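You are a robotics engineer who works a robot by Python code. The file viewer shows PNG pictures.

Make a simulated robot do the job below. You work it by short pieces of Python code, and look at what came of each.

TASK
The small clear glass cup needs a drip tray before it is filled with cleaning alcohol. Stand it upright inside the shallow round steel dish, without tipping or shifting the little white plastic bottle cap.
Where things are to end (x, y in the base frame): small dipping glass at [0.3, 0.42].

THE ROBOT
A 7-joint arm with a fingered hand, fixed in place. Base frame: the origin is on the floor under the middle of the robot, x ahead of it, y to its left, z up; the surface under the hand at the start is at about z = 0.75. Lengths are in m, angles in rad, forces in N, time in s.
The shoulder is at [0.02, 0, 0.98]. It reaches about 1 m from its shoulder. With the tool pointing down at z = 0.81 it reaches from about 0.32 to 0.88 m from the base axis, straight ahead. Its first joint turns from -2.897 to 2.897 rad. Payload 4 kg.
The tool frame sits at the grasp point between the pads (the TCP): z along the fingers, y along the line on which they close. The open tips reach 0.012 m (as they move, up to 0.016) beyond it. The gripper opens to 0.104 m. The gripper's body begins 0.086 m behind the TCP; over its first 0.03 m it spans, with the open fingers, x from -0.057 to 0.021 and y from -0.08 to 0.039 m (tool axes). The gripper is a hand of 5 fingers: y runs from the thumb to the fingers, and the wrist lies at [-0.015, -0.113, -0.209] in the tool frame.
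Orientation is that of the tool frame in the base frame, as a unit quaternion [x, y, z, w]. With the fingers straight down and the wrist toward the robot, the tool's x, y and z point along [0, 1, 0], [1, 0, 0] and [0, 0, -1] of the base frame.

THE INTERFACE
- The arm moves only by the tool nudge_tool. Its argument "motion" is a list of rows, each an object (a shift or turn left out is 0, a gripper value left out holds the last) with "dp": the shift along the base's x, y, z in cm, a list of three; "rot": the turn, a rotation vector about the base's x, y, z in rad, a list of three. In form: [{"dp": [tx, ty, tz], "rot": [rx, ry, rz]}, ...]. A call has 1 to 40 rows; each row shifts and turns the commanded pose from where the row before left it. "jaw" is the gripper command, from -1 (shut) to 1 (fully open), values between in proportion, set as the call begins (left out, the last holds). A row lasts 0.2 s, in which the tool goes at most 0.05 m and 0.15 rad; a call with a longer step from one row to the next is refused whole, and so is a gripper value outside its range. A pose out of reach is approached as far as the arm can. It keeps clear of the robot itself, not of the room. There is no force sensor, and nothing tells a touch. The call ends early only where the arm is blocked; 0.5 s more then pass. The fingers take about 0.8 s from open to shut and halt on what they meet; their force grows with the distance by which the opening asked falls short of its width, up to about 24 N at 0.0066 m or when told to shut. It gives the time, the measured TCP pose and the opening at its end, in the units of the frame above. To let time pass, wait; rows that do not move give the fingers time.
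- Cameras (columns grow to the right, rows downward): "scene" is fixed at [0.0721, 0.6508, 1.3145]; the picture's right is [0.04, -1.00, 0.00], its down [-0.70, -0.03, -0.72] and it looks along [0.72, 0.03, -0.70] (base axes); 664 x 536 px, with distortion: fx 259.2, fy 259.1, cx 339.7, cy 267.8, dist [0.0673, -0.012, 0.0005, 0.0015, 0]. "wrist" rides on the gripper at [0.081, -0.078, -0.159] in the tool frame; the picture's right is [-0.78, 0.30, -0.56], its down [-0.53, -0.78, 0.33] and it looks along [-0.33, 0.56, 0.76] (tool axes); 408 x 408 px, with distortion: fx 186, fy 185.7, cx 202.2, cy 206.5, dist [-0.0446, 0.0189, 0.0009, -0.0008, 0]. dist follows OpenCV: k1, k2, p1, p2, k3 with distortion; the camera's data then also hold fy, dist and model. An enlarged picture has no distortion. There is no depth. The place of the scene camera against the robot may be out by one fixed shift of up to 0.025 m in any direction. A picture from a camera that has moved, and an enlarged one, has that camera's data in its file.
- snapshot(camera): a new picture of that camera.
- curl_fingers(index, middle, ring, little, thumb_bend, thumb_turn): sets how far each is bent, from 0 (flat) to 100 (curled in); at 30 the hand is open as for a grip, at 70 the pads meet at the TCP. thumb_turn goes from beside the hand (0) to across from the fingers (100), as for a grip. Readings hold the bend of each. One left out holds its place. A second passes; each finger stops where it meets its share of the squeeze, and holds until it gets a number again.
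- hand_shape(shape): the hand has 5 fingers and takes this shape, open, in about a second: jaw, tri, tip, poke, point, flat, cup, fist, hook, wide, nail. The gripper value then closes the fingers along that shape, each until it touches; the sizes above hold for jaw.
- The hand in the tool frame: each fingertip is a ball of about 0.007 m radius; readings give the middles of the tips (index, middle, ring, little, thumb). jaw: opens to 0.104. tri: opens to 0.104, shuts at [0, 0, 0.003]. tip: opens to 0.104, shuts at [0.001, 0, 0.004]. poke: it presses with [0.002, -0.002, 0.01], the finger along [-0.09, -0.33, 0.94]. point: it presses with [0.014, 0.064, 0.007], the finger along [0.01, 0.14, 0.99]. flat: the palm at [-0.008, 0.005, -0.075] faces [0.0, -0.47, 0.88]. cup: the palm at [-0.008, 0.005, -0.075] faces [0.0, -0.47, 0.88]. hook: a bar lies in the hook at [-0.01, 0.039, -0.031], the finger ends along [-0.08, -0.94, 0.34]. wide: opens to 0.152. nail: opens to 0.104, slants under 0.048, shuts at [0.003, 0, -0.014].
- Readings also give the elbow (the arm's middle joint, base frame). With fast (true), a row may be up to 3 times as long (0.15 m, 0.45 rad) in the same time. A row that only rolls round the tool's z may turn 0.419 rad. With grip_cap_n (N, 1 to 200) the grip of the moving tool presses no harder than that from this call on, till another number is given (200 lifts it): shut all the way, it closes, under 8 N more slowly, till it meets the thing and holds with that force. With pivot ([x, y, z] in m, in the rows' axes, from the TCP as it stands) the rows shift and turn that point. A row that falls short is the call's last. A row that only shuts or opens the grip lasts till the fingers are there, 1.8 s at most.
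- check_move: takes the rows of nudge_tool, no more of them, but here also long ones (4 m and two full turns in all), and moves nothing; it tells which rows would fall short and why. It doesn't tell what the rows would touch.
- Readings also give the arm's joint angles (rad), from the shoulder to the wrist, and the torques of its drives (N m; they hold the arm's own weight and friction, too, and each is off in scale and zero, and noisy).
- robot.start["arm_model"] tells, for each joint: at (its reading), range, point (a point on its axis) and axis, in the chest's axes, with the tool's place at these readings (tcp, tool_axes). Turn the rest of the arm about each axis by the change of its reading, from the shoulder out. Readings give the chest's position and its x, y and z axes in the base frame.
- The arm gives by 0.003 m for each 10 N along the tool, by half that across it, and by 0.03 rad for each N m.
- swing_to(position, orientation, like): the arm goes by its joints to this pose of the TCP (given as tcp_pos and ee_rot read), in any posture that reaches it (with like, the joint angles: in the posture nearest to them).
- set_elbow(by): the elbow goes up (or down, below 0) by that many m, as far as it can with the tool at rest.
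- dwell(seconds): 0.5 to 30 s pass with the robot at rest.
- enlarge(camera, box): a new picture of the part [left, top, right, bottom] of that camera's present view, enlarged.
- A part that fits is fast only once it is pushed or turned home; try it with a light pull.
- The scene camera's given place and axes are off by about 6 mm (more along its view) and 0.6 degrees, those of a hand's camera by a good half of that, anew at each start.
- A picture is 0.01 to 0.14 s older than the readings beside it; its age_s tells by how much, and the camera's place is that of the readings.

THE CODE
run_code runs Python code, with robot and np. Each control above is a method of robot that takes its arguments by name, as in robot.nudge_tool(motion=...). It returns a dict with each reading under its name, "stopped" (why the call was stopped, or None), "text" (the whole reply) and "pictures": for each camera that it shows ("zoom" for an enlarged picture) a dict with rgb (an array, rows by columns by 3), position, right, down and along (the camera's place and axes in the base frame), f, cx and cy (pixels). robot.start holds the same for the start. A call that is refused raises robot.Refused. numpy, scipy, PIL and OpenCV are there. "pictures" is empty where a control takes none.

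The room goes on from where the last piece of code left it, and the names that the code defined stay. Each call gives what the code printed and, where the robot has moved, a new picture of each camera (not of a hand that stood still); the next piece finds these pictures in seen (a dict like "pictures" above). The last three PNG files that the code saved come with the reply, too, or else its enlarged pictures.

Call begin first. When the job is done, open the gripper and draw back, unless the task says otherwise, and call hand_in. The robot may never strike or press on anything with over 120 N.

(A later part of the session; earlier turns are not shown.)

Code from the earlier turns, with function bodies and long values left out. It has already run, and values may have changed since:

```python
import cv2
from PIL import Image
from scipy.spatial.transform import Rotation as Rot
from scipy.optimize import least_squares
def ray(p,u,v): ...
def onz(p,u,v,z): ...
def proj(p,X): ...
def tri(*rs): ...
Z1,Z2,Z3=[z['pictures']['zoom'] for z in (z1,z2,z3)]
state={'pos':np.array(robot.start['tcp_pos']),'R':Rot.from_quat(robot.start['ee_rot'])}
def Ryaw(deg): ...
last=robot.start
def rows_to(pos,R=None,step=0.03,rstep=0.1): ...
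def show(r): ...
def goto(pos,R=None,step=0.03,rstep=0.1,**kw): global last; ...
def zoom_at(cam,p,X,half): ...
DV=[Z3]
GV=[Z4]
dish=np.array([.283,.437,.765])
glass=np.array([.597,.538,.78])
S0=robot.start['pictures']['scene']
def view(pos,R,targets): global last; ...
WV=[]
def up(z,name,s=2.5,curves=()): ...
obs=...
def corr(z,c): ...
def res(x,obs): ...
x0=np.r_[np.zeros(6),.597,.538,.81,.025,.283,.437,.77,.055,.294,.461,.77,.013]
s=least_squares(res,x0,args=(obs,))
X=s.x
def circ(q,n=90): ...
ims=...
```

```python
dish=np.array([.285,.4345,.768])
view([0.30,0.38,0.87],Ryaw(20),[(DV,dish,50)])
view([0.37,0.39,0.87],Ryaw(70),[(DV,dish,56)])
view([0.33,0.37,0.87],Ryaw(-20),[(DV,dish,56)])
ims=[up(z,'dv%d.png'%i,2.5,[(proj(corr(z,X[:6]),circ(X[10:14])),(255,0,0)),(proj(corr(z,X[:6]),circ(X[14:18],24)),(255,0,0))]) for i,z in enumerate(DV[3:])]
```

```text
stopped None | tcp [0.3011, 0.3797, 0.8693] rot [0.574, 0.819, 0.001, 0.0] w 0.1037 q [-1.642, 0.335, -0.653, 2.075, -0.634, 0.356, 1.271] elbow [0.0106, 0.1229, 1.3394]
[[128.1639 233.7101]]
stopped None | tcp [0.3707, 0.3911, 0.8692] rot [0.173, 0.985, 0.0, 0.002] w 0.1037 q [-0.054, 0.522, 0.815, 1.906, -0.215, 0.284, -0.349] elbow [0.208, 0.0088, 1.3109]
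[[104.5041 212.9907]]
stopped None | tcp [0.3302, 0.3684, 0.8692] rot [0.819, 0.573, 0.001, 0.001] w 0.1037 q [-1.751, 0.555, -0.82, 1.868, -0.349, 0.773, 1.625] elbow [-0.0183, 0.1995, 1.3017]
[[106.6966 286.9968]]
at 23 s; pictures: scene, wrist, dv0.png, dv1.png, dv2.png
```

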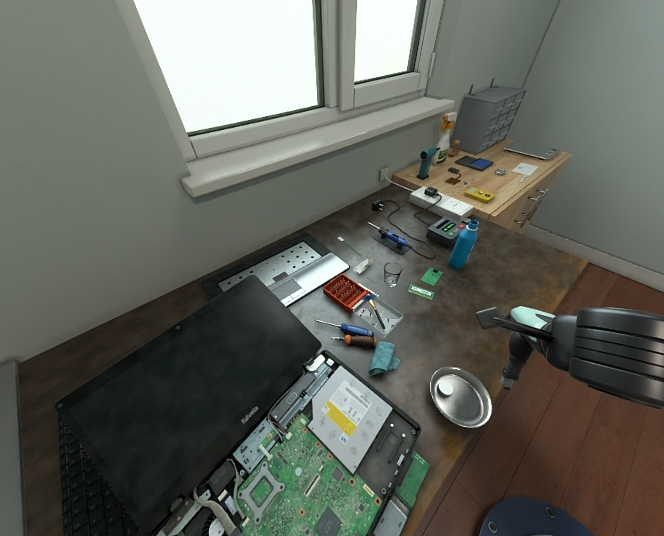

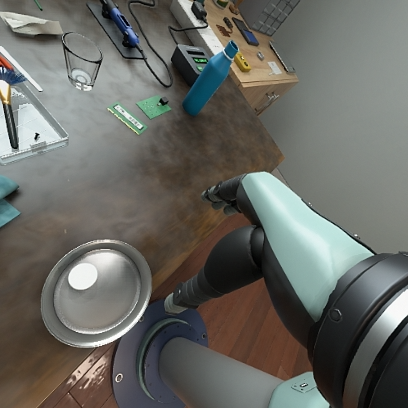

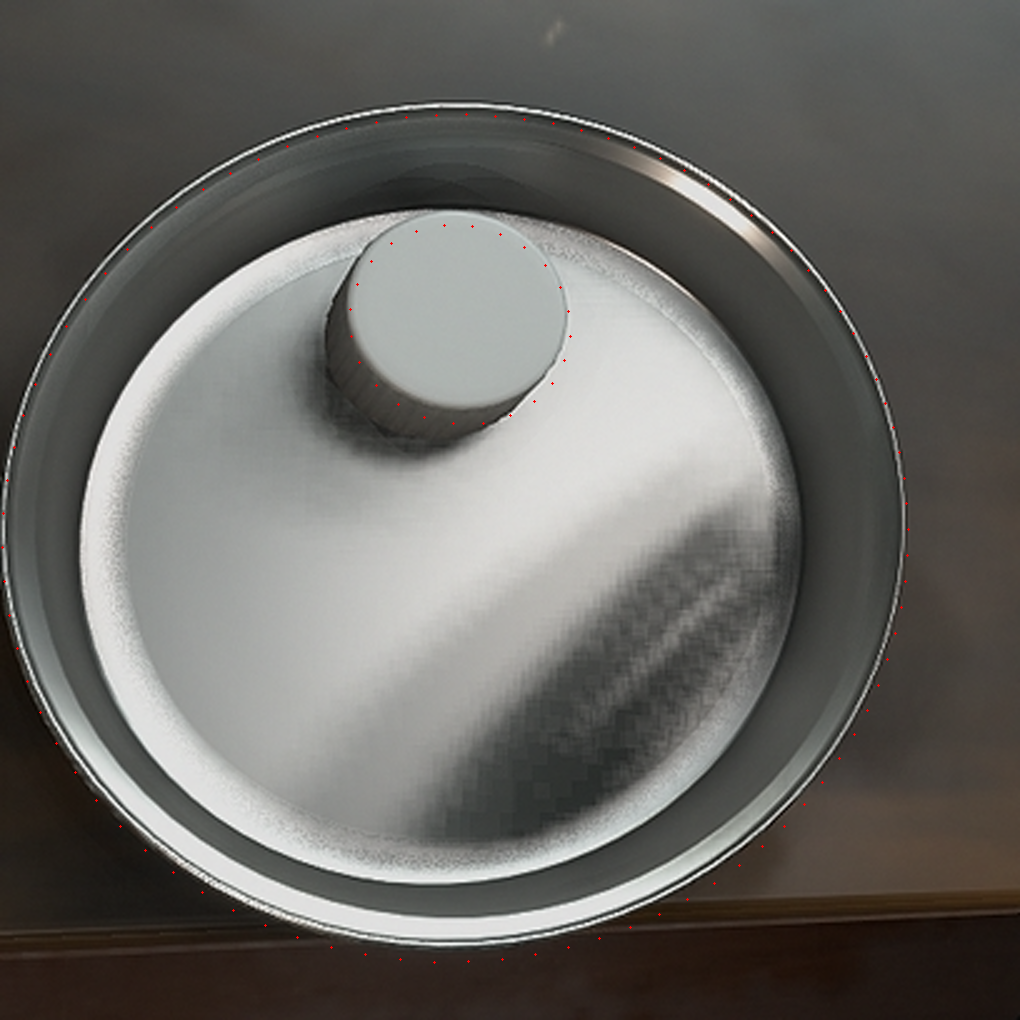

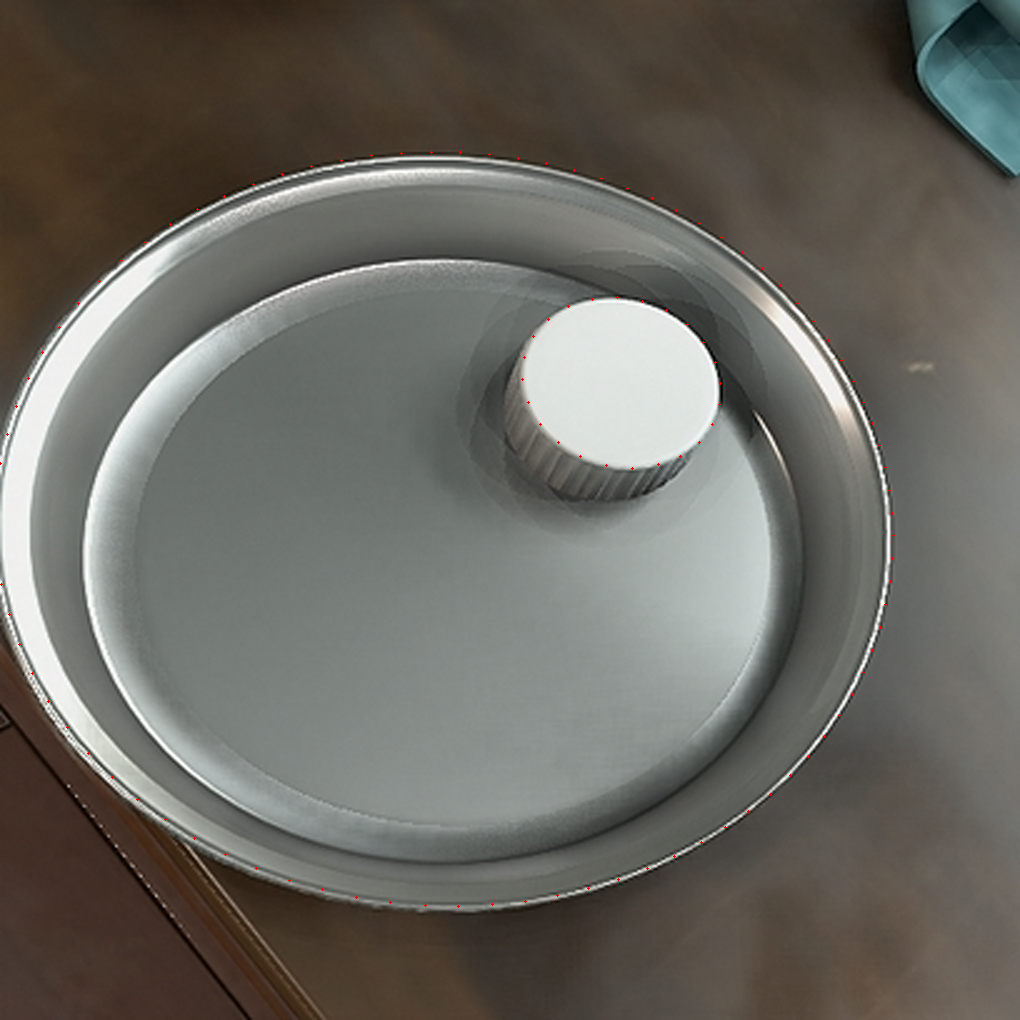

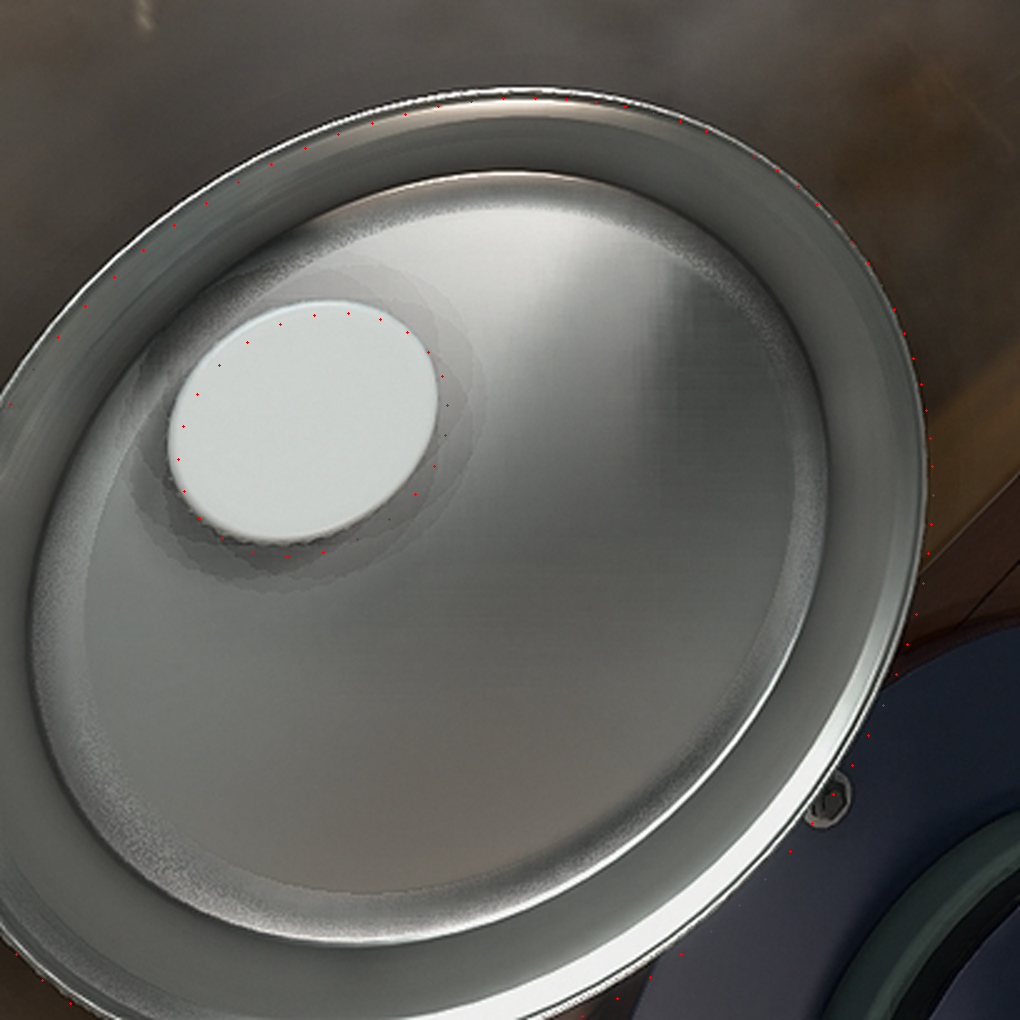

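```python
GV.append(zoom_at('wrist',WV[-1],np.array([.6,.533,.78]),40))
def sc(pts,s=2.5): return [((u+.5)/s-.5,(v+.5)/s-.5) for u,v in pts]
obs['drim']+= [(DV[3],sc([(460,101),(700,170),(850,325),(908,510),(800,800),(470,947),(150,852),(2,520),(100,265),(250,148)])),
 (DV[4],sc([(430,154),(700,225),(850,375),(892,540),(790,777),(460,910),(200,848),(20,405),(150,240)])),
 (DV[5],sc([(520,86),(760,152),(890,305),(929,480),(880,695),(700,935),(100,270),(300,137)]))]
obs['cap']+=[(DV[3],sc([(455,210),(568,312),(458,408),(348,305),(385,232),(535,240)])),(DV[4],sc([(612,297),(720,388),(628,469),(522,376)])),(DV[5],sc([(325,300),(438,395),(285,542),(168,440)]))]
obs['flat']=[(DV[3],sc([(130,540),(200,360),(300,272),(700,350),(772,530),(450,843),(250,778)])),(DV[4],sc([(138,550),(240,350),(450,287),(770,545),(690,740),(450,826),(250,765)])),(DV[5],sc([(510,207),(700,275),(795,480),(700,715),(370,893),(160,805),(86,620),(130,430)]))]
obs['floor']=[(DV[3],sc([(80,560),(200,295),(400,210),(700,305),(802,530),(700,770),(440,884),(200,795)])),(DV[4],sc([(84,555),(220,325),(440,258),(803,555),(700,770),(450,862),(200,780)])),(DV[5],sc([(510,171),(740,245),(829,470),(700,770),(360,943),(120,850),(31,630),(200,300)]))]
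obs['capfoot']=[(DV[3],sc([(325,345),(345,405),(420,440),(470,432)])),(DV[4],sc([(504,415),(535,475),(605,500),(660,487)]))]
pts={'speck':[(DV[1],(289,75)),(DV[3],sc([(554,32)])[0]),(DV[4],sc([(921,367)])[0])],
     'ram':[(GV[0],(229,350)),(GV[1],(205,369)),(GV[2],(241,388)),(GV[4],(97,376))],
     'ram2':[(GV[0],(278,326)),(GV[1],(271,347)),(GV[2],(322,324))]}
views=[]
def vid(z):
    key=tuple(z['tcp'])
    if key not in views: views.append(key)
    return views.index(key)
for k in obs:
    for z,_ in obs[k]: vid(z)
def fit(obs,pts,x0c,x0p):
    nv=len(views);nc=len(obs);npt=len(pts)
    def un(x): return x[:6],x[6:6+4*nc].reshape(-1,4),x[6+4*nc:6+4*nc+3*npt].reshape(-1,3),x[6+4*nc+3*npt:].reshape(-1,6)
    def f(x):
        c,C,P,V=un(x);out=[c[:3]/0.003,c[3:]/0.005,(V[:,:3]/0.0004).ravel(),(V[:,3:]/0.002).ravel()]
        for q,k in zip(C,obs):
            for z,pp in obs[k]:
                zc=corr(z,c+V[vid(z)]);Q=np.array([onz(zc,u,v,q[2]) for u,v in pp])
                out.append((np.hypot(Q[:,0]-q[0],Q[:,1]-q[1])-q[3])/0.0004)
        for q,k in zip(P,pts):
            for z,uv in pts[k]:
                out.append((proj(corr(z,c+V[vid(z)]),q)[0]-uv)/1.5)
        return np.concatenate(out)
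    s=least_squares(f,np.r_[np.zeros(6),np.ravel(x0c),np.ravel(x0p),np.zeros(6*nv)],x_scale=1e-3)
    sd=np.sqrt(np.diag(np.linalg.inv(s.jac.T@s.jac)))
    return un(s.x),un(sd),np.sqrt(np.mean(s.fun**2))
(c,C,P,V),(sc_,sC,sP,_),rms=fit(obs,pts,[[.6,.533,.81,.025],[.285,.435,.78,.055],[.296,.458,.78,.014],[.285,.435,.755,.042],[.285,.435,.757,.047],[.296,.458,.755,.015]],[[.36,.46,.75],[.57,.49,.75],[.58,.47,.75]])
print(c,sc_,rms)
for k,a,b in zip(obs,C,sC):print(k,a,b)
for k,a,b in zip(pts,P,sP):print(k,a,b)
print(V)
g=C[0]
up(GV[-1],'gs.png',2.5,[(proj(corr(GV[-1],c),circ(g)),(255,0,0)),(proj(corr(GV[-1],c),circ([g[0],g[1],.75,.018])),(0,255,0))]);
```

```text
[-0.0014  0.0048 -0.0001  0.0038 -0.0078  0.0032] [0.001  0.0008 0.003  0.0024 0.0028 0.0024] 0.7230106106815507
grim [0.6017 0.5325 0.809  0.025 ] [0.0008 0.0007 0.0033 0.0001]
drim [0.2861 0.4338 0.7823 0.0546] [0.0005 0.0006 0.0032 0.0002]
cap [0.2977 0.4569 0.7815 0.0136] [0.0006 0.0006 0.0032 0.0001]
flat [0.2862 0.4339 0.7637 0.0411] [0.0006 0.0006 0.0033 0.0002]
floor [0.2862 0.4338 0.7641 0.046 ] [0.0006 0.0006 0.0033 0.0002]
capfoot [0.2976 0.4572 0.7643 0.0135] [0.0006 0.0007 0.0038 0.0004]
speck [0.3497 0.4871 0.7518] [0.0011 0.001  0.004 ]
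ram [0.5695 0.4864 0.7528] [0.0009 0.0007 0.0035]
ram2 [0.597  0.4737 0.7521] [0.0011 0.0008 0.0036]
[[ 0.      0.0001 -0.0003 -0.0003 -0.0009 -0.0006]
 [ 0.     -0.0001  0.      0.0011  0.0002  0.    ]
 [ 0.0001  0.0001 -0.     -0.0008  0.0008 -0.0003]
 [ 0.0001 -0.0003  0.0001  0.0024  0.0007  0.0005]
 [ 0.0002  0.0002  0.0001 -0.0015  0.0019 -0.0007]
 [-0.0003 -0.     -0.     -0.0004 -0.0015  0.0012]
 [-0.0002 -0.0001  0.      0.0007 -0.0018  0.0004]
 [ 0.0001  0.0003  0.0001 -0.0009  0.0002 -0.0003]
 [-0.0001  0.     -0.      0.0003 -0.0007  0.0002]]
at 23 s; pictures: gs.png
```

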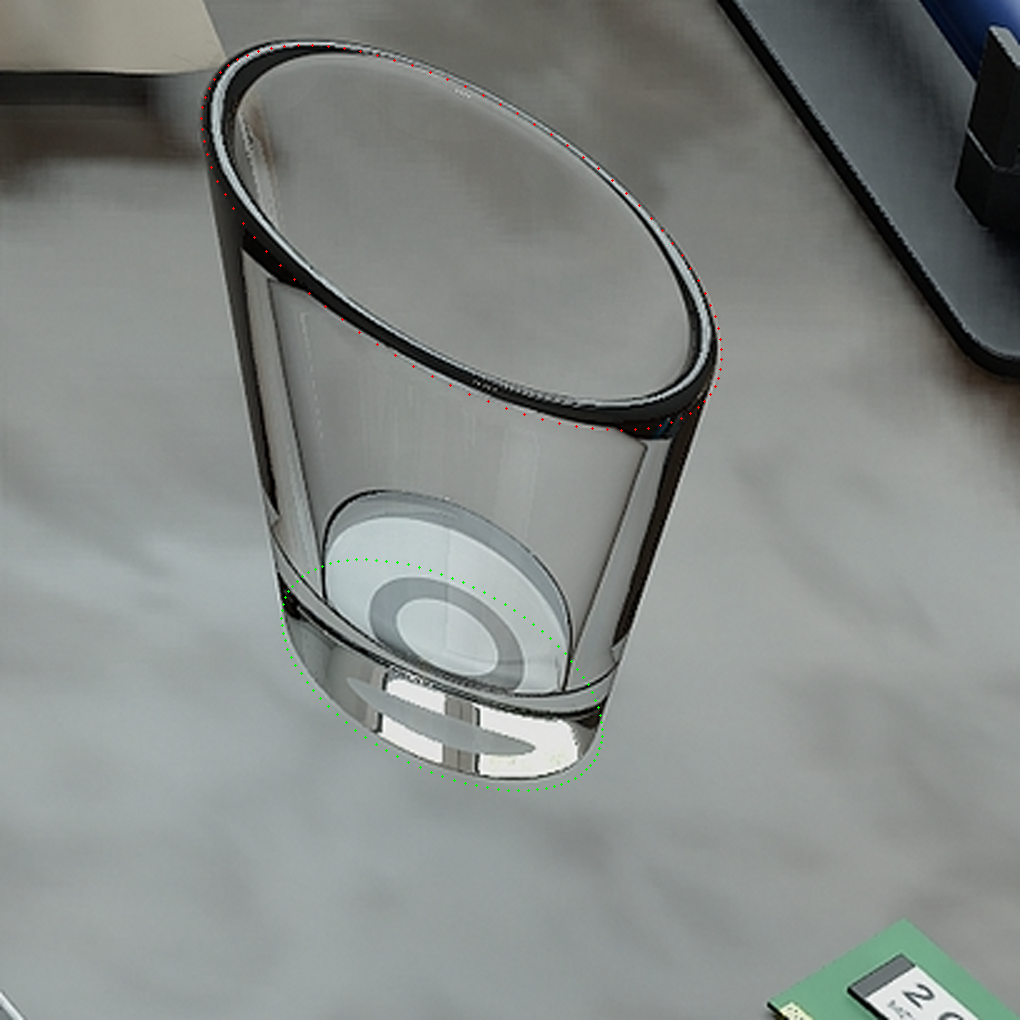

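```python
cam_c=c.copy()
goto([0.40,0.42,0.93],Ryaw(10))
r=robot.hand_shape(shape='tri');print(r['text'])
goto([0.6017,0.5325,0.89],Ryaw(35))
last=robot.dwell(seconds=0.5);print(last['text'])
rows=[{'dp':[0,0,-9.4]},{'dp':[0,0,9.4]},{'dp':[-30.6,-11.5,0]},{'dp':[0,0,-8.2]}]
print(robot.check_move(motion=rows)['text'])
```

```text
stopped None | tcp [0.4017, 0.4196, 0.9291] rot [0.643, 0.766, -0.001, -0.001] w 0.1037 q [-1.417, 0.449, -0.593, 1.712, -0.33, 0.586, 0.99] elbow [0.0436, 0.1631, 1.32]
clock: 25.7
tcp_pos: [0.4014, 0.4195, 0.929]
ee_rot: [0.644, 0.765, 0.0, -0.001]
grip_width: 0.102
shape: tri
bend: [31.0, 30.0, 93.0, 92.0, 30.0, 97.0]
fingertips: [[0.0085, 0.0582, 0.0039], [-0.0089, 0.0591, 0.0045], [-0.0241, -0.007, -0.0522], [-0.0365, -0.0086, -0.0547], [0.0001, -0.0585, 0.0014]]
joint angles: [-1.419, 0.449, -0.595, 1.714, -0.33, 0.585, 0.993]
joint torques: [0.16, -14.69, -2.8, -8.75, -0.3, -0.54, 0.13]
elbow: [0.0436, 0.1631, 1.32]
chest position: [-0.0009, 0.0004, 0.9802]
chest axes: [[1.0, 0.0, 0.0], [0.0, 1.0, 0.0], [0.0, 0.0, 1.0]]
stopped None | tcp [0.6025, 0.53, 0.8883] rot [0.464, 0.886, 0.001, 0.0] w 0.102 q [-0.761, 0.944, -0.051, 0.904, -0.068, 0.654, 0.178] elbow [0.2436, 0.2117, 1.2028]
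clock: 28.3
tcp_pos: [0.6025, 0.53, 0.8885]
ee_rot: [0.464, 0.886, 0.002, 0.0]
grip_width: 0.102
shape: tri
bend: [31.0, 30.0, 95.0, 96.0, 30.0, 97.0]
fingertips: [[0.0085, 0.0582, 0.0039], [-0.0089, 0.0591, 0.0045], [-0.0251, -0.0067, -0.0566], [-0.036, -0.0087, -0.0616], [-0.0001, -0.06, 0.002]]
joint angles: [-0.761, 0.942, -0.051, 0.908, -0.068, 0.649, 0.18]
joint torques: [-0.12, -25.02, -0.35, -10.0, -0.04, -1.0, 0.21]
elbow: [0.2436, 0.2117, 1.2028]
chest position: [-0.0009, 0.0004, 0.9802]
chest axes: [[1.0, 0.0, 0.0], [0.0, 1.0, 0.0], [0.0, 0.0, 1.0]]
every row is in reach
fingertips at the last pose, as now bent (base frame): [[0.34, 0.457, 0.804], [0.351, 0.444, 0.803], [0.306, 0.393, 0.863], [0.311, 0.383, 0.869], [0.248, 0.383, 0.805]]
at 28 s; pictures: scene, wrist
```

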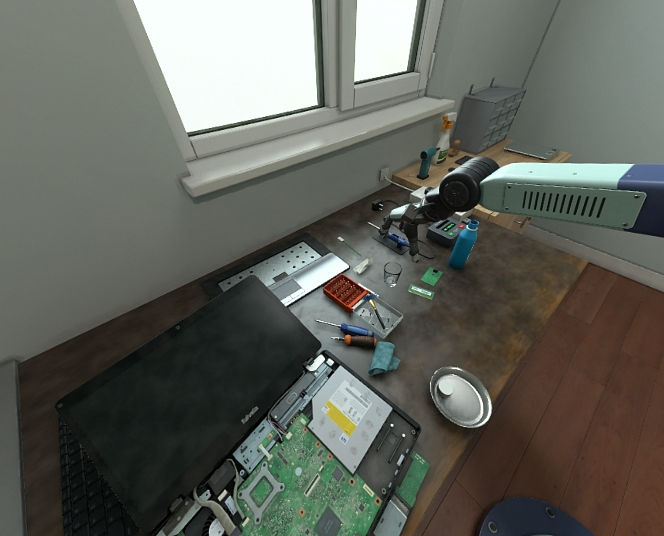

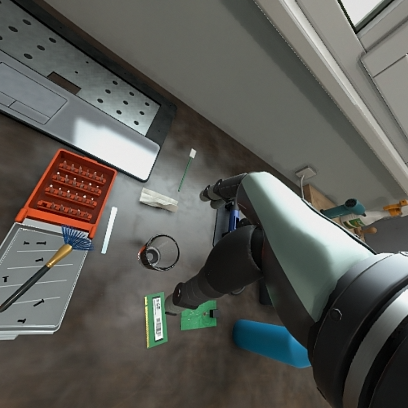

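```python
def jaw(w): return float(2*w/0.104-1)
r=robot.nudge_tool(motion=[{'dp':[0,0,0]}]*4,jaw=jaw(0.046));print(r['grip_width'],r['fingertips'],r['bend'])
r=robot.nudge_tool(motion=[{'dp':[0,0,0]}]*4,jaw=jaw(0.080));print(r['grip_width'],r['fingertips'],r['bend'])
def settle(target,R,n=2,tol=0.0008):
    global last
    for i in range(n):
        last=robot.dwell(seconds=0.5)
        e=np.array(target)-np.array(last['tcp_pos'])
        er=(R*Rot.from_quat(last['ee_rot']).inv()).as_rotvec()
        print('err',e,er)
        if np.linalg.norm(e)<tol: break
        goto(state['pos']+e,state['R'])
G=np.array([0.6017,0.5325])
goto([*G,0.84],Ryaw(35),step=0.015)
settle([*G,0.84],Ryaw(35))
last=robot.dwell(seconds=0.5);show(last)
p=robot.snapshot(camera='wrist')['pictures']['wrist']
z=zoom_at('wrist',p,np.array([*G,0.80]),70)
Rt=Rot.from_quat(last['ee_rot']);tips=Rt.apply(last['fingertips'])+last['tcp_pos'];print(tips)
up(z,'a.png',2.5,[(proj(corr(z,cam_c),circ(g)),(255,0,0)),(proj(corr(z,cam_c),circ([g[0],g[1],.751,.0178])),(0,255,0)),(proj(corr(z,cam_c),tips),(255,255,0))]);
```

```text
0.046 [[0.0084, 0.0298, 0.004], [-0.0077, 0.0307, 0.003], [-0.0251, -0.0067, -0.0566], [-0.036, -0.0087, -0.0616], [0.0, -0.0317, 0.0028]] [52.0, 52.0, 95.0, 96.0, 52.0, 100.0]
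0.08 [[0.0086, 0.0477, 0.0044], [-0.0082, 0.0473, 0.0042], [-0.0251, -0.0067, -0.0566], [-0.036, -0.0087, -0.0616], [-0.0001, -0.0475, 0.0028]] [39.0, 39.0, 95.0, 96.0, 39.0, 99.0]
stopped None | tcp [0.603, 0.5312, 0.8389] rot [0.464, 0.886, 0.001, 0.0] w 0.08 q [-0.764, 1.0, -0.056, 0.942, -0.072, 0.559, 0.194] elbow [0.254, 0.2188, 1.1879]
err [-0.0012  0.0013  0.001 ] [-0.0035  0.0018  0.0049]
stopped None | tcp [0.6028, 0.5343, 0.8405] rot [0.464, 0.886, 0.001, 0.0] w 0.08 q [-0.768, 1.0, -0.058, 0.939, -0.072, 0.562, 0.197] elbow [0.2509, 0.2218, 1.1832]
err [-0.0011 -0.0018 -0.0005] [-0.0018  0.0009  0.0049]
stopped None | tcp [0.6015, 0.5317, 0.84] rot [0.464, 0.886, 0.002, 0.0] w 0.08 q [-0.766, 0.993, -0.058, 0.951, -0.073, 0.557, 0.195] elbow [0.2488, 0.2216, 1.1867]
stopped None | tcp [0.6014, 0.5316, 0.8398] rot [0.464, 0.886, 0.002, 0.0] w 0.08 q [-0.766, 0.993, -0.058, 0.951, -0.073, 0.557, 0.195] elbow [0.2488, 0.2216, 1.1867]
[[0.6357 0.5659 0.8356]
 [0.645  0.5518 0.8358]
 [0.6101 0.507  0.8963]
 [0.6146 0.4968 0.9013]
 [0.5624 0.5045 0.8368]]
at 36 s; pictures: scene, wrist, a.png
```

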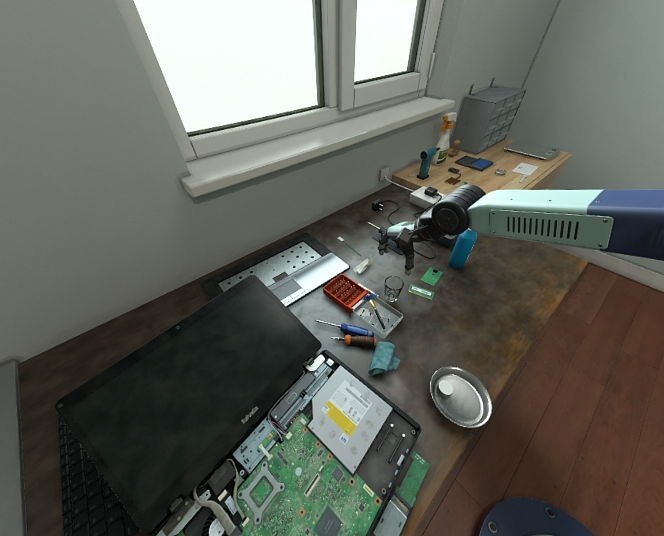

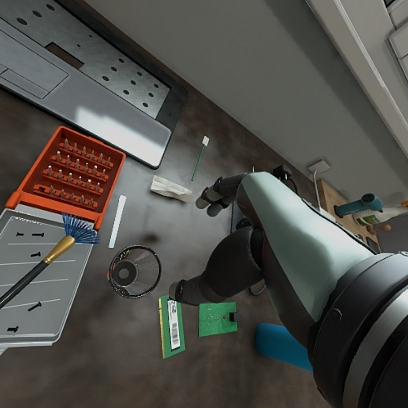

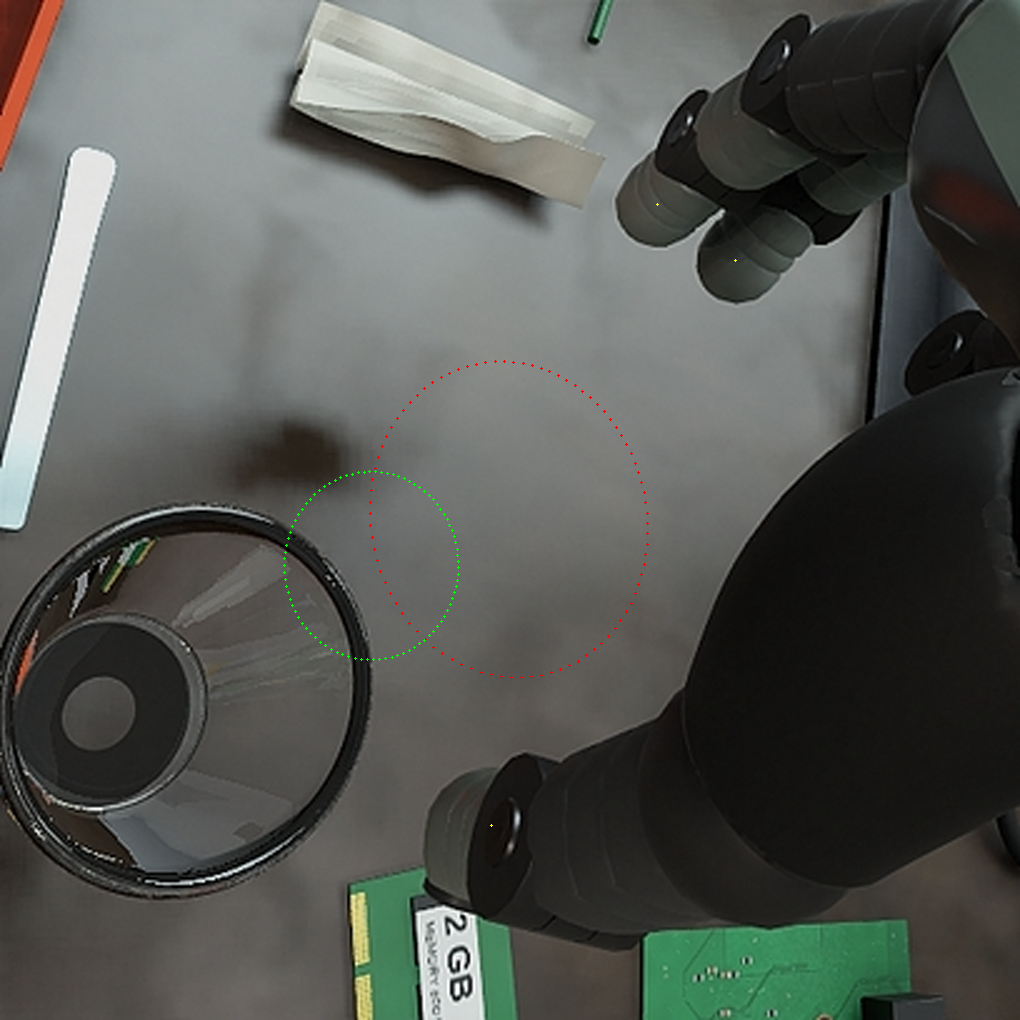

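```python
zA=z
ptsA=sc([(195,502),(320,550),(372,680),(310,835),(160,898),(40,850),(0,680),(70,545)])
def fitcirc(z,pp,h,c=None):
    zc=corr(z,cam_c if c is None else c);Q=np.array([onz(zc,u,v,h) for u,v in pp])
    r=least_squares(lambda q:np.hypot(Q[:,0]-q[0],Q[:,1]-q[1])-q[2],[*Q[:,:2].mean(0),.025]);return r.x,np.round(r.fun*1000,1)
print(fitcirc(zA,ptsA,g[2]))
G2=fitcirc(zA,ptsA,g[2])[0][:2]
goto([*G,0.89],Ryaw(35),step=0.02)
GV2=[]
view([G2[0]-0.02,G2[1]-0.03,0.89],Ryaw(35),[(GV2,np.array([*G2,.785]),45)])
last=robot.dwell(seconds=3)
GV2.append(zoom_at('wrist',WV[-1],np.array([*G2,.785]),45))
zs=robot.enlarge(camera='scene',box=[350,235,440,325])['pictures']['zoom']
g2=np.array([*G2,g[2],g[3]])
Image.fromarray(np.hstack([up(z,None,2,[(proj(corr(z,cam_c),circ(g2)),(255,0,0)),(proj(corr(z,cam_c),circ([*G2,.751,.0178])),(0,255,0))]) for z in GV2])).save('a.png')
Image.fromarray(np.hstack([Z2['rgb'],zs['rgb']])).save('b.png')
```

```text
(array([0.5466, 0.5354, 0.025 ]), array([-0. , -0.1, -0.2,  0.2, -0. ,  0.2, -0.7,  0.6]))
stopped None | tcp [0.6053, 0.5307, 0.8879] rot [0.464, 0.886, 0.002, 0.0] w 0.08 q [-0.759, 0.949, -0.049, 0.895, -0.07, 0.654, 0.18] elbow [0.2461, 0.2113, 1.1993]
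stopped None | tcp [0.5305, 0.5065, 0.8893] rot [0.464, 0.886, 0.003, 0.001] w 0.08 q [-0.846, 0.749, -0.098, 1.26, -0.101, 0.496, 0.265] elbow [0.189, 0.1942, 1.2574]
[[161.0139 231.1068]]
at 41 s; pictures: scene, wrist, a.png, b.png
```

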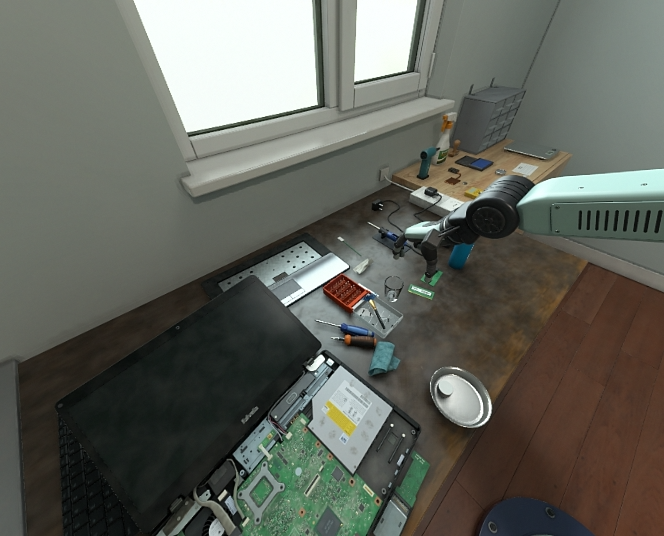

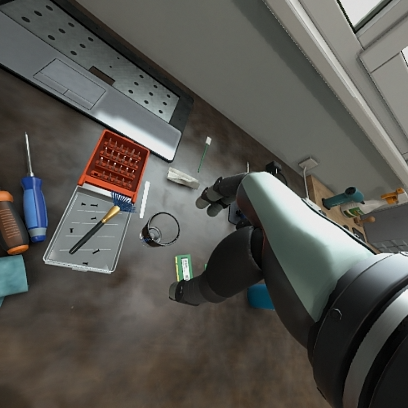

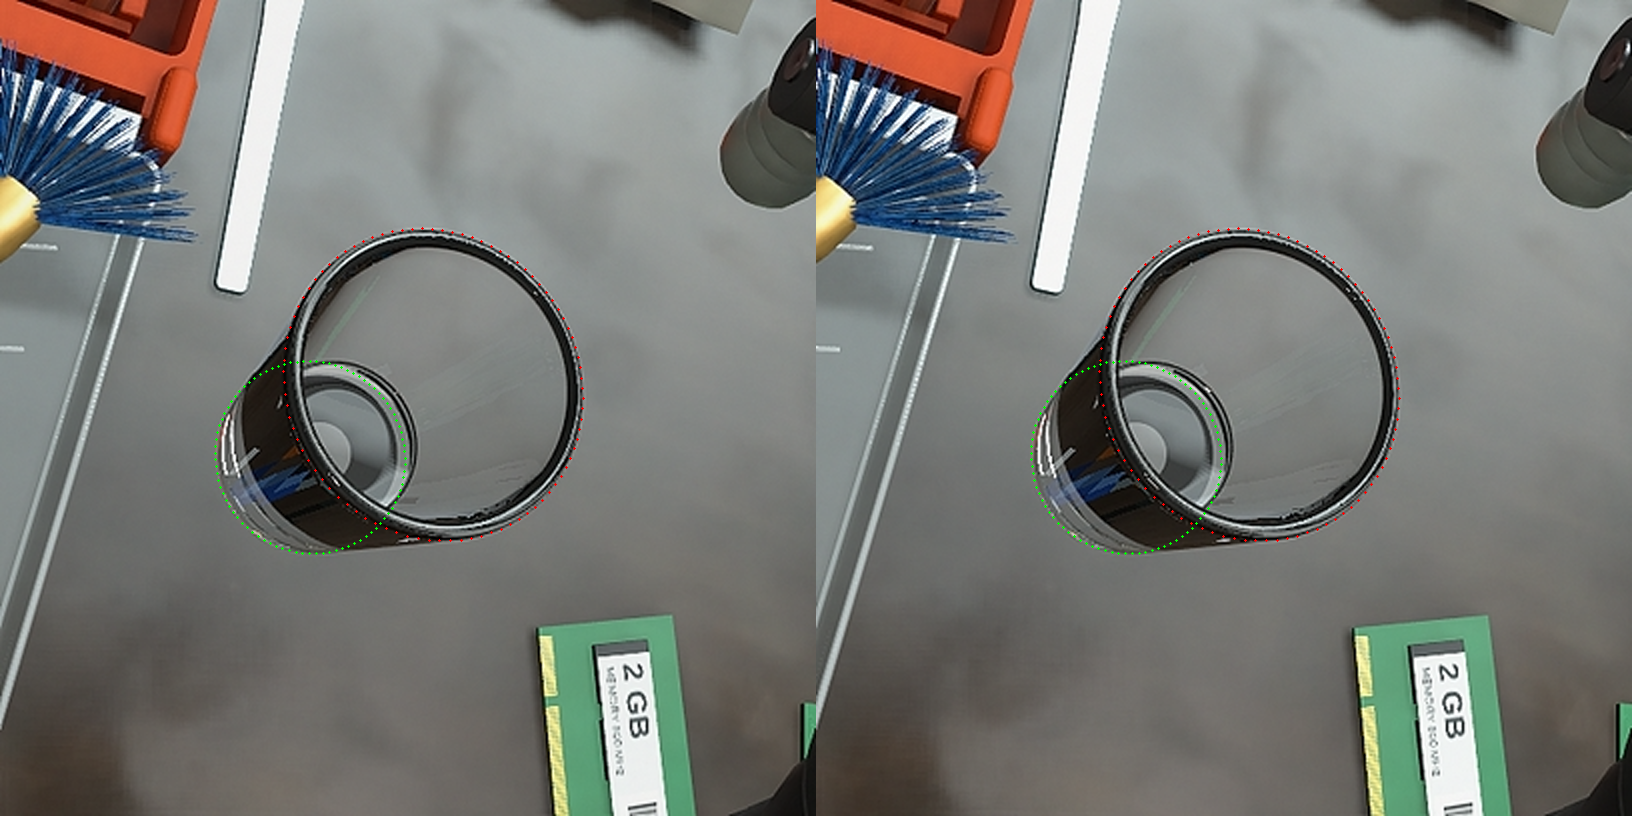

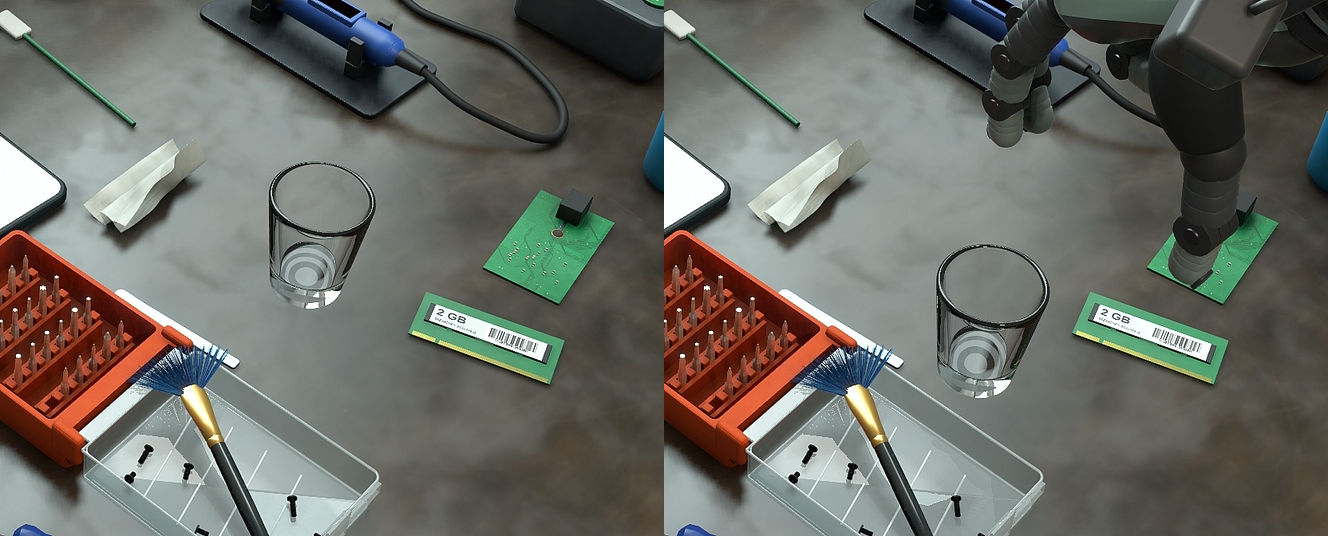

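```python
def look(curves,X,half=70,name='a.png',s=2.5):
    global last
    last=robot.dwell(seconds=0.5);show(last)
    p=robot.snapshot(camera='wrist')['pictures']['wrist']
    z=zoom_at('wrist',p,np.array(X),half)
    Rt=Rot.from_quat(last['ee_rot']);tips=Rt.apply(last['fingertips'])+last['tcp_pos'];print(tips)
    zc=corr(z,cam_c)
    up(z,name,s,[(proj(zc,circ(q)),col) for q,col in curves]+[(proj(zc,tips),(255,255,0))])
    return z
RED,GRN,BLU=(255,0,0),(0,255,0),(0,128,255)
goto([G2[0]-0.002,G2[1],0.88],Ryaw(35),step=0.015)
goto([G2[0]-0.001,G2[1]+0.001,0.835],Ryaw(35),step=0.012)
z=look([(g2,RED),([*G2,.751,.0178],GRN)],[*G2,.8])
```

```text
stopped None | tcp [0.5476, 0.5359, 0.8804] rot [0.464, 0.886, 0.001, 0.0] w 0.08 q [-0.855, 0.85, -0.096, 1.108, -0.099, 0.553, 0.278] elbow [0.2068, 0.2158, 1.23]
stopped None | tcp [0.5494, 0.5356, 0.8353] rot [0.464, 0.886, 0.002, 0.0] w 0.08 q [-0.859, 0.906, -0.105, 1.134, -0.103, 0.469, 0.293] elbow [0.2136, 0.2259, 1.2171]
stopped None | tcp [0.5496, 0.5356, 0.8351] rot [0.464, 0.886, 0.002, 0.0] w 0.08 q [-0.859, 0.906, -0.105, 1.134, -0.103, 0.469, 0.293] elbow [0.2131, 0.2295, 1.2149]
[[0.5839 0.5699 0.8309]
 [0.5932 0.5558 0.8311]
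 [0.5583 0.511  0.8916]
 [0.5628 0.5008 0.8966]
 [0.5106 0.5085 0.8321]]
at 44 s; pictures: scene, wrist, a.png
```

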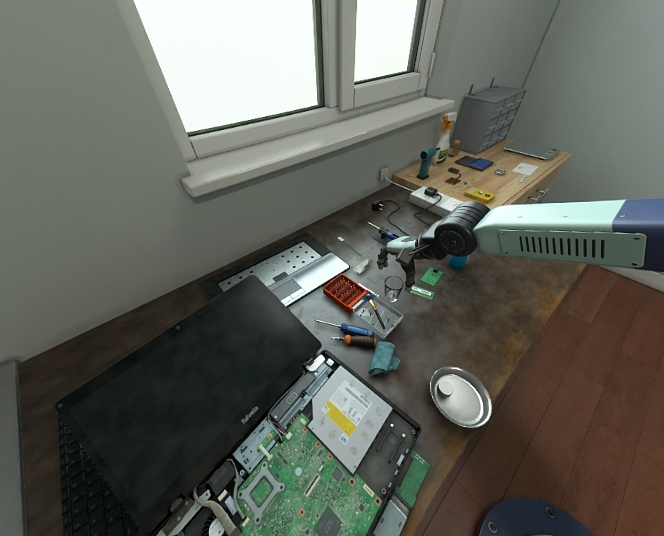

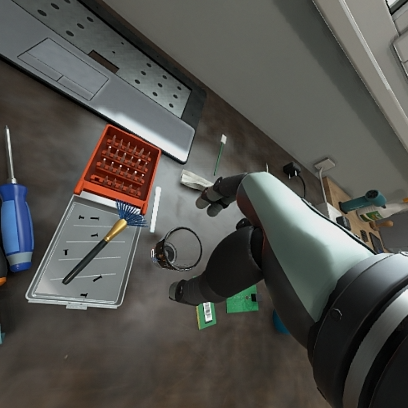

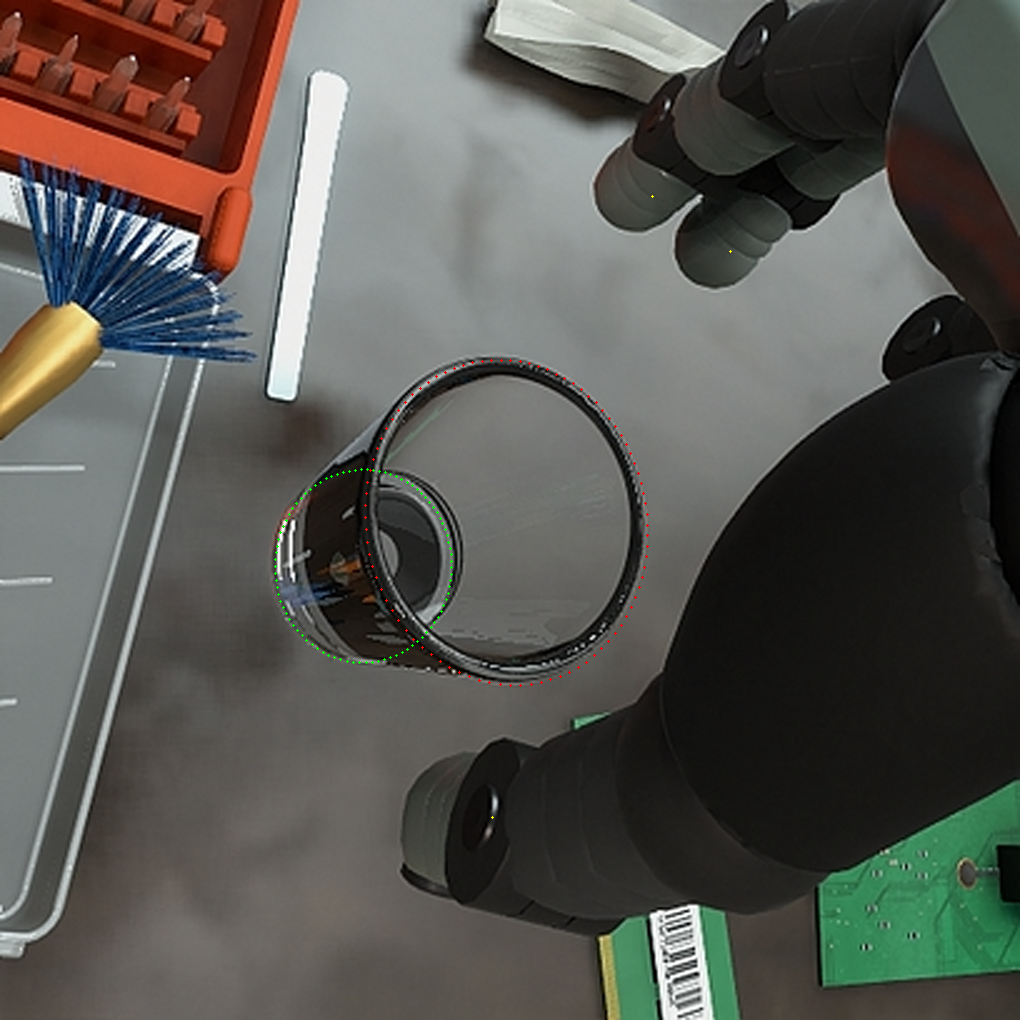

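```python
for zz in (zA,z):
    Rt=Rot.from_quat(zz['quat']);print(Rt.inv().apply(zz['position']-zz['tcp']),Rt.inv().apply(zz['along']),Rt.inv().apply(zz['right']))
tgt=np.array([0.5464,0.5358,0.796])
goto(state['pos']+tgt-np.array(last['tcp_pos']),Ryaw(35),step=0.008)
z=look([(g2,RED),([*G2,.751,.0178],GRN)],[*G2,.8])
zs=robot.enlarge(camera='scene',box=[350,235,440,325])['pictures']['zoom'];Image.fromarray(zs['rgb']).save('b.png')
```

```text
[ 0.0812 -0.0795 -0.1598] [-0.3348  0.5557  0.7611] [-0.7762  0.2952 -0.5571]
[ 0.0839 -0.0794 -0.1592] [-0.3342  0.5538  0.7625] [-0.7774  0.2954 -0.5554]
stopped None | tcp [0.5447, 0.5356, 0.795] rot [0.464, 0.886, 0.002, 0.0] w 0.08 q [-0.871, 0.953, -0.117, 1.164, -0.106, 0.394, 0.314] elbow [0.2174, 0.2345, 1.2007]
stopped None | tcp [0.5446, 0.5356, 0.7949] rot [0.464, 0.886, 0.002, 0.0] w 0.08 q [-0.871, 0.953, -0.117, 1.164, -0.106, 0.394, 0.314] elbow [0.2174, 0.2345, 1.2007]
[[0.5789 0.5699 0.7907]
 [0.5882 0.5558 0.7909]
 [0.5533 0.511  0.8514]
 [0.5578 0.5008 0.8564]
 [0.5056 0.5085 0.7919]]
at 46 s; pictures: scene, wrist, a.png, b.png
```

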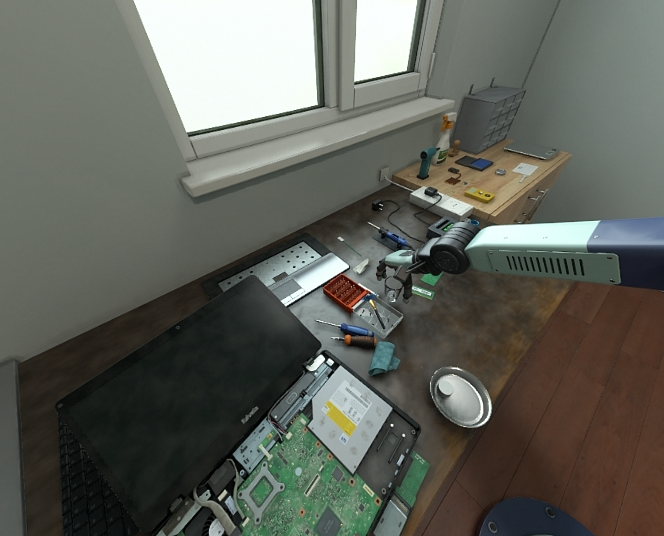

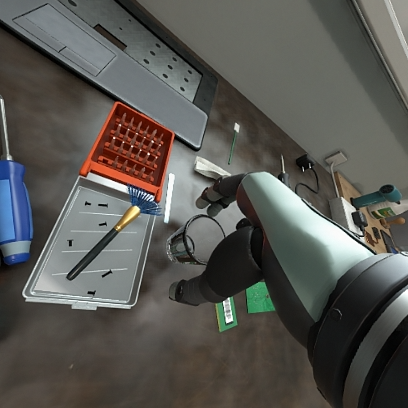

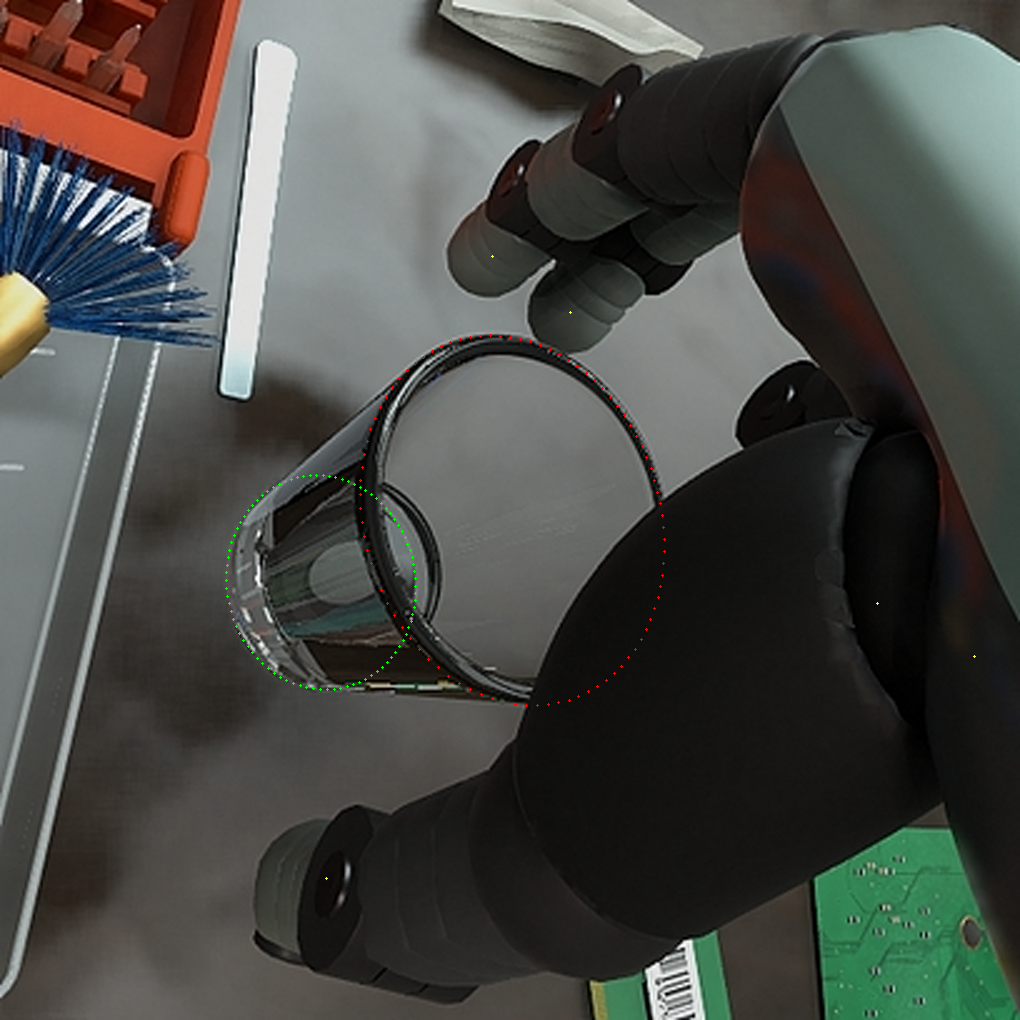

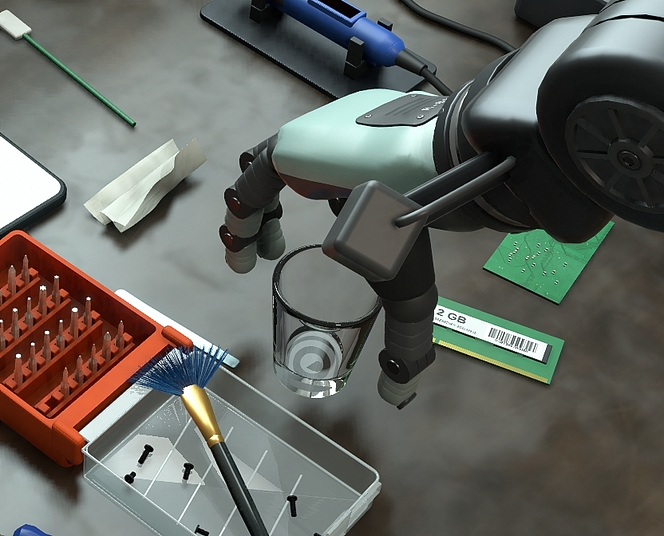

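```python
goto(state['pos']+np.array([0.001,0,0.0005]),Ryaw(35))
r=robot.nudge_tool(motion=[{'dp':[0,0,0]}]*3,jaw=jaw(0.058),grip_cap_n=7);print(r['grip_width'])
r=robot.nudge_tool(motion=[{'dp':[0,0,0]}]*6,jaw=-1,grip_cap_n=7);print(r['grip_width'])
r=robot.nudge_tool(motion=[{'dp':[0,0,0]}]*3,jaw=-1,grip_cap_n=8);print(r['text'])
zg=look([(g2,RED),([*G2,.751,.0178],GRN)],[*G2,.79],half=55)
grasp=dict(last)
zs=robot.enlarge(camera='scene',box=[350,235,440,325])['pictures']['zoom'];Image.fromarray(zs['rgb']).save('b.png')
```

```text
stopped None | tcp [0.5438, 0.537, 0.7945] rot [0.464, 0.886, 0.001, 0.0] w 0.08 q [-0.871, 0.956, -0.117, 1.157, -0.106, 0.398, 0.314] elbow [0.2192, 0.2364, 1.1951]
0.0571
0.0376
clock: 51.0
tcp_pos: [0.5439, 0.537, 0.7945]
ee_rot: [0.464, 0.886, 0.001, 0.0]
grip_width: 0.0369
shape: tri
bend: [57.0, 56.0, 100.0, 100.0, 55.0, 100.0]
fingertips: [[0.0088, 0.0238, 0.0038], [-0.0091, 0.0246, 0.0042], [-0.0247, -0.0041, -0.0648], [-0.0373, -0.0063, -0.0704], [0.0003, -0.0288, 0.0026]]
joint angles: [-0.871, 0.958, -0.117, 1.157, -0.105, 0.398, 0.314]
joint torques: [0.4, -24.5, -1.27, -9.06, -0.05, -0.94, 0.18]
elbow: [0.2198, 0.2383, 1.1961]
joints allow a turn about the tool's z of: [1.396, -1.571]
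chest position: [-0.0009, 0.0004, 0.9802]
chest axes: [[1.0, 0.0, 0.0], [0.0, 1.0, 0.0], [0.0, 0.0, 1.0]]
stopped None | tcp [0.5439, 0.537, 0.7944] rot [0.464, 0.886, 0.002, 0.0] w 0.0369 q [-0.871, 0.958, -0.117, 1.157, -0.105, 0.398, 0.314] elbow [0.2198, 0.2383, 1.1961]
[[0.5585 0.5578 0.7907]
 [0.5693 0.5435 0.7903]
 [0.5545 0.5141 0.8591]
 [0.5598 0.5025 0.8647]
 [0.5201 0.5209 0.7917]]
at 52 s; pictures: scene, wrist, a.png, b.png
```

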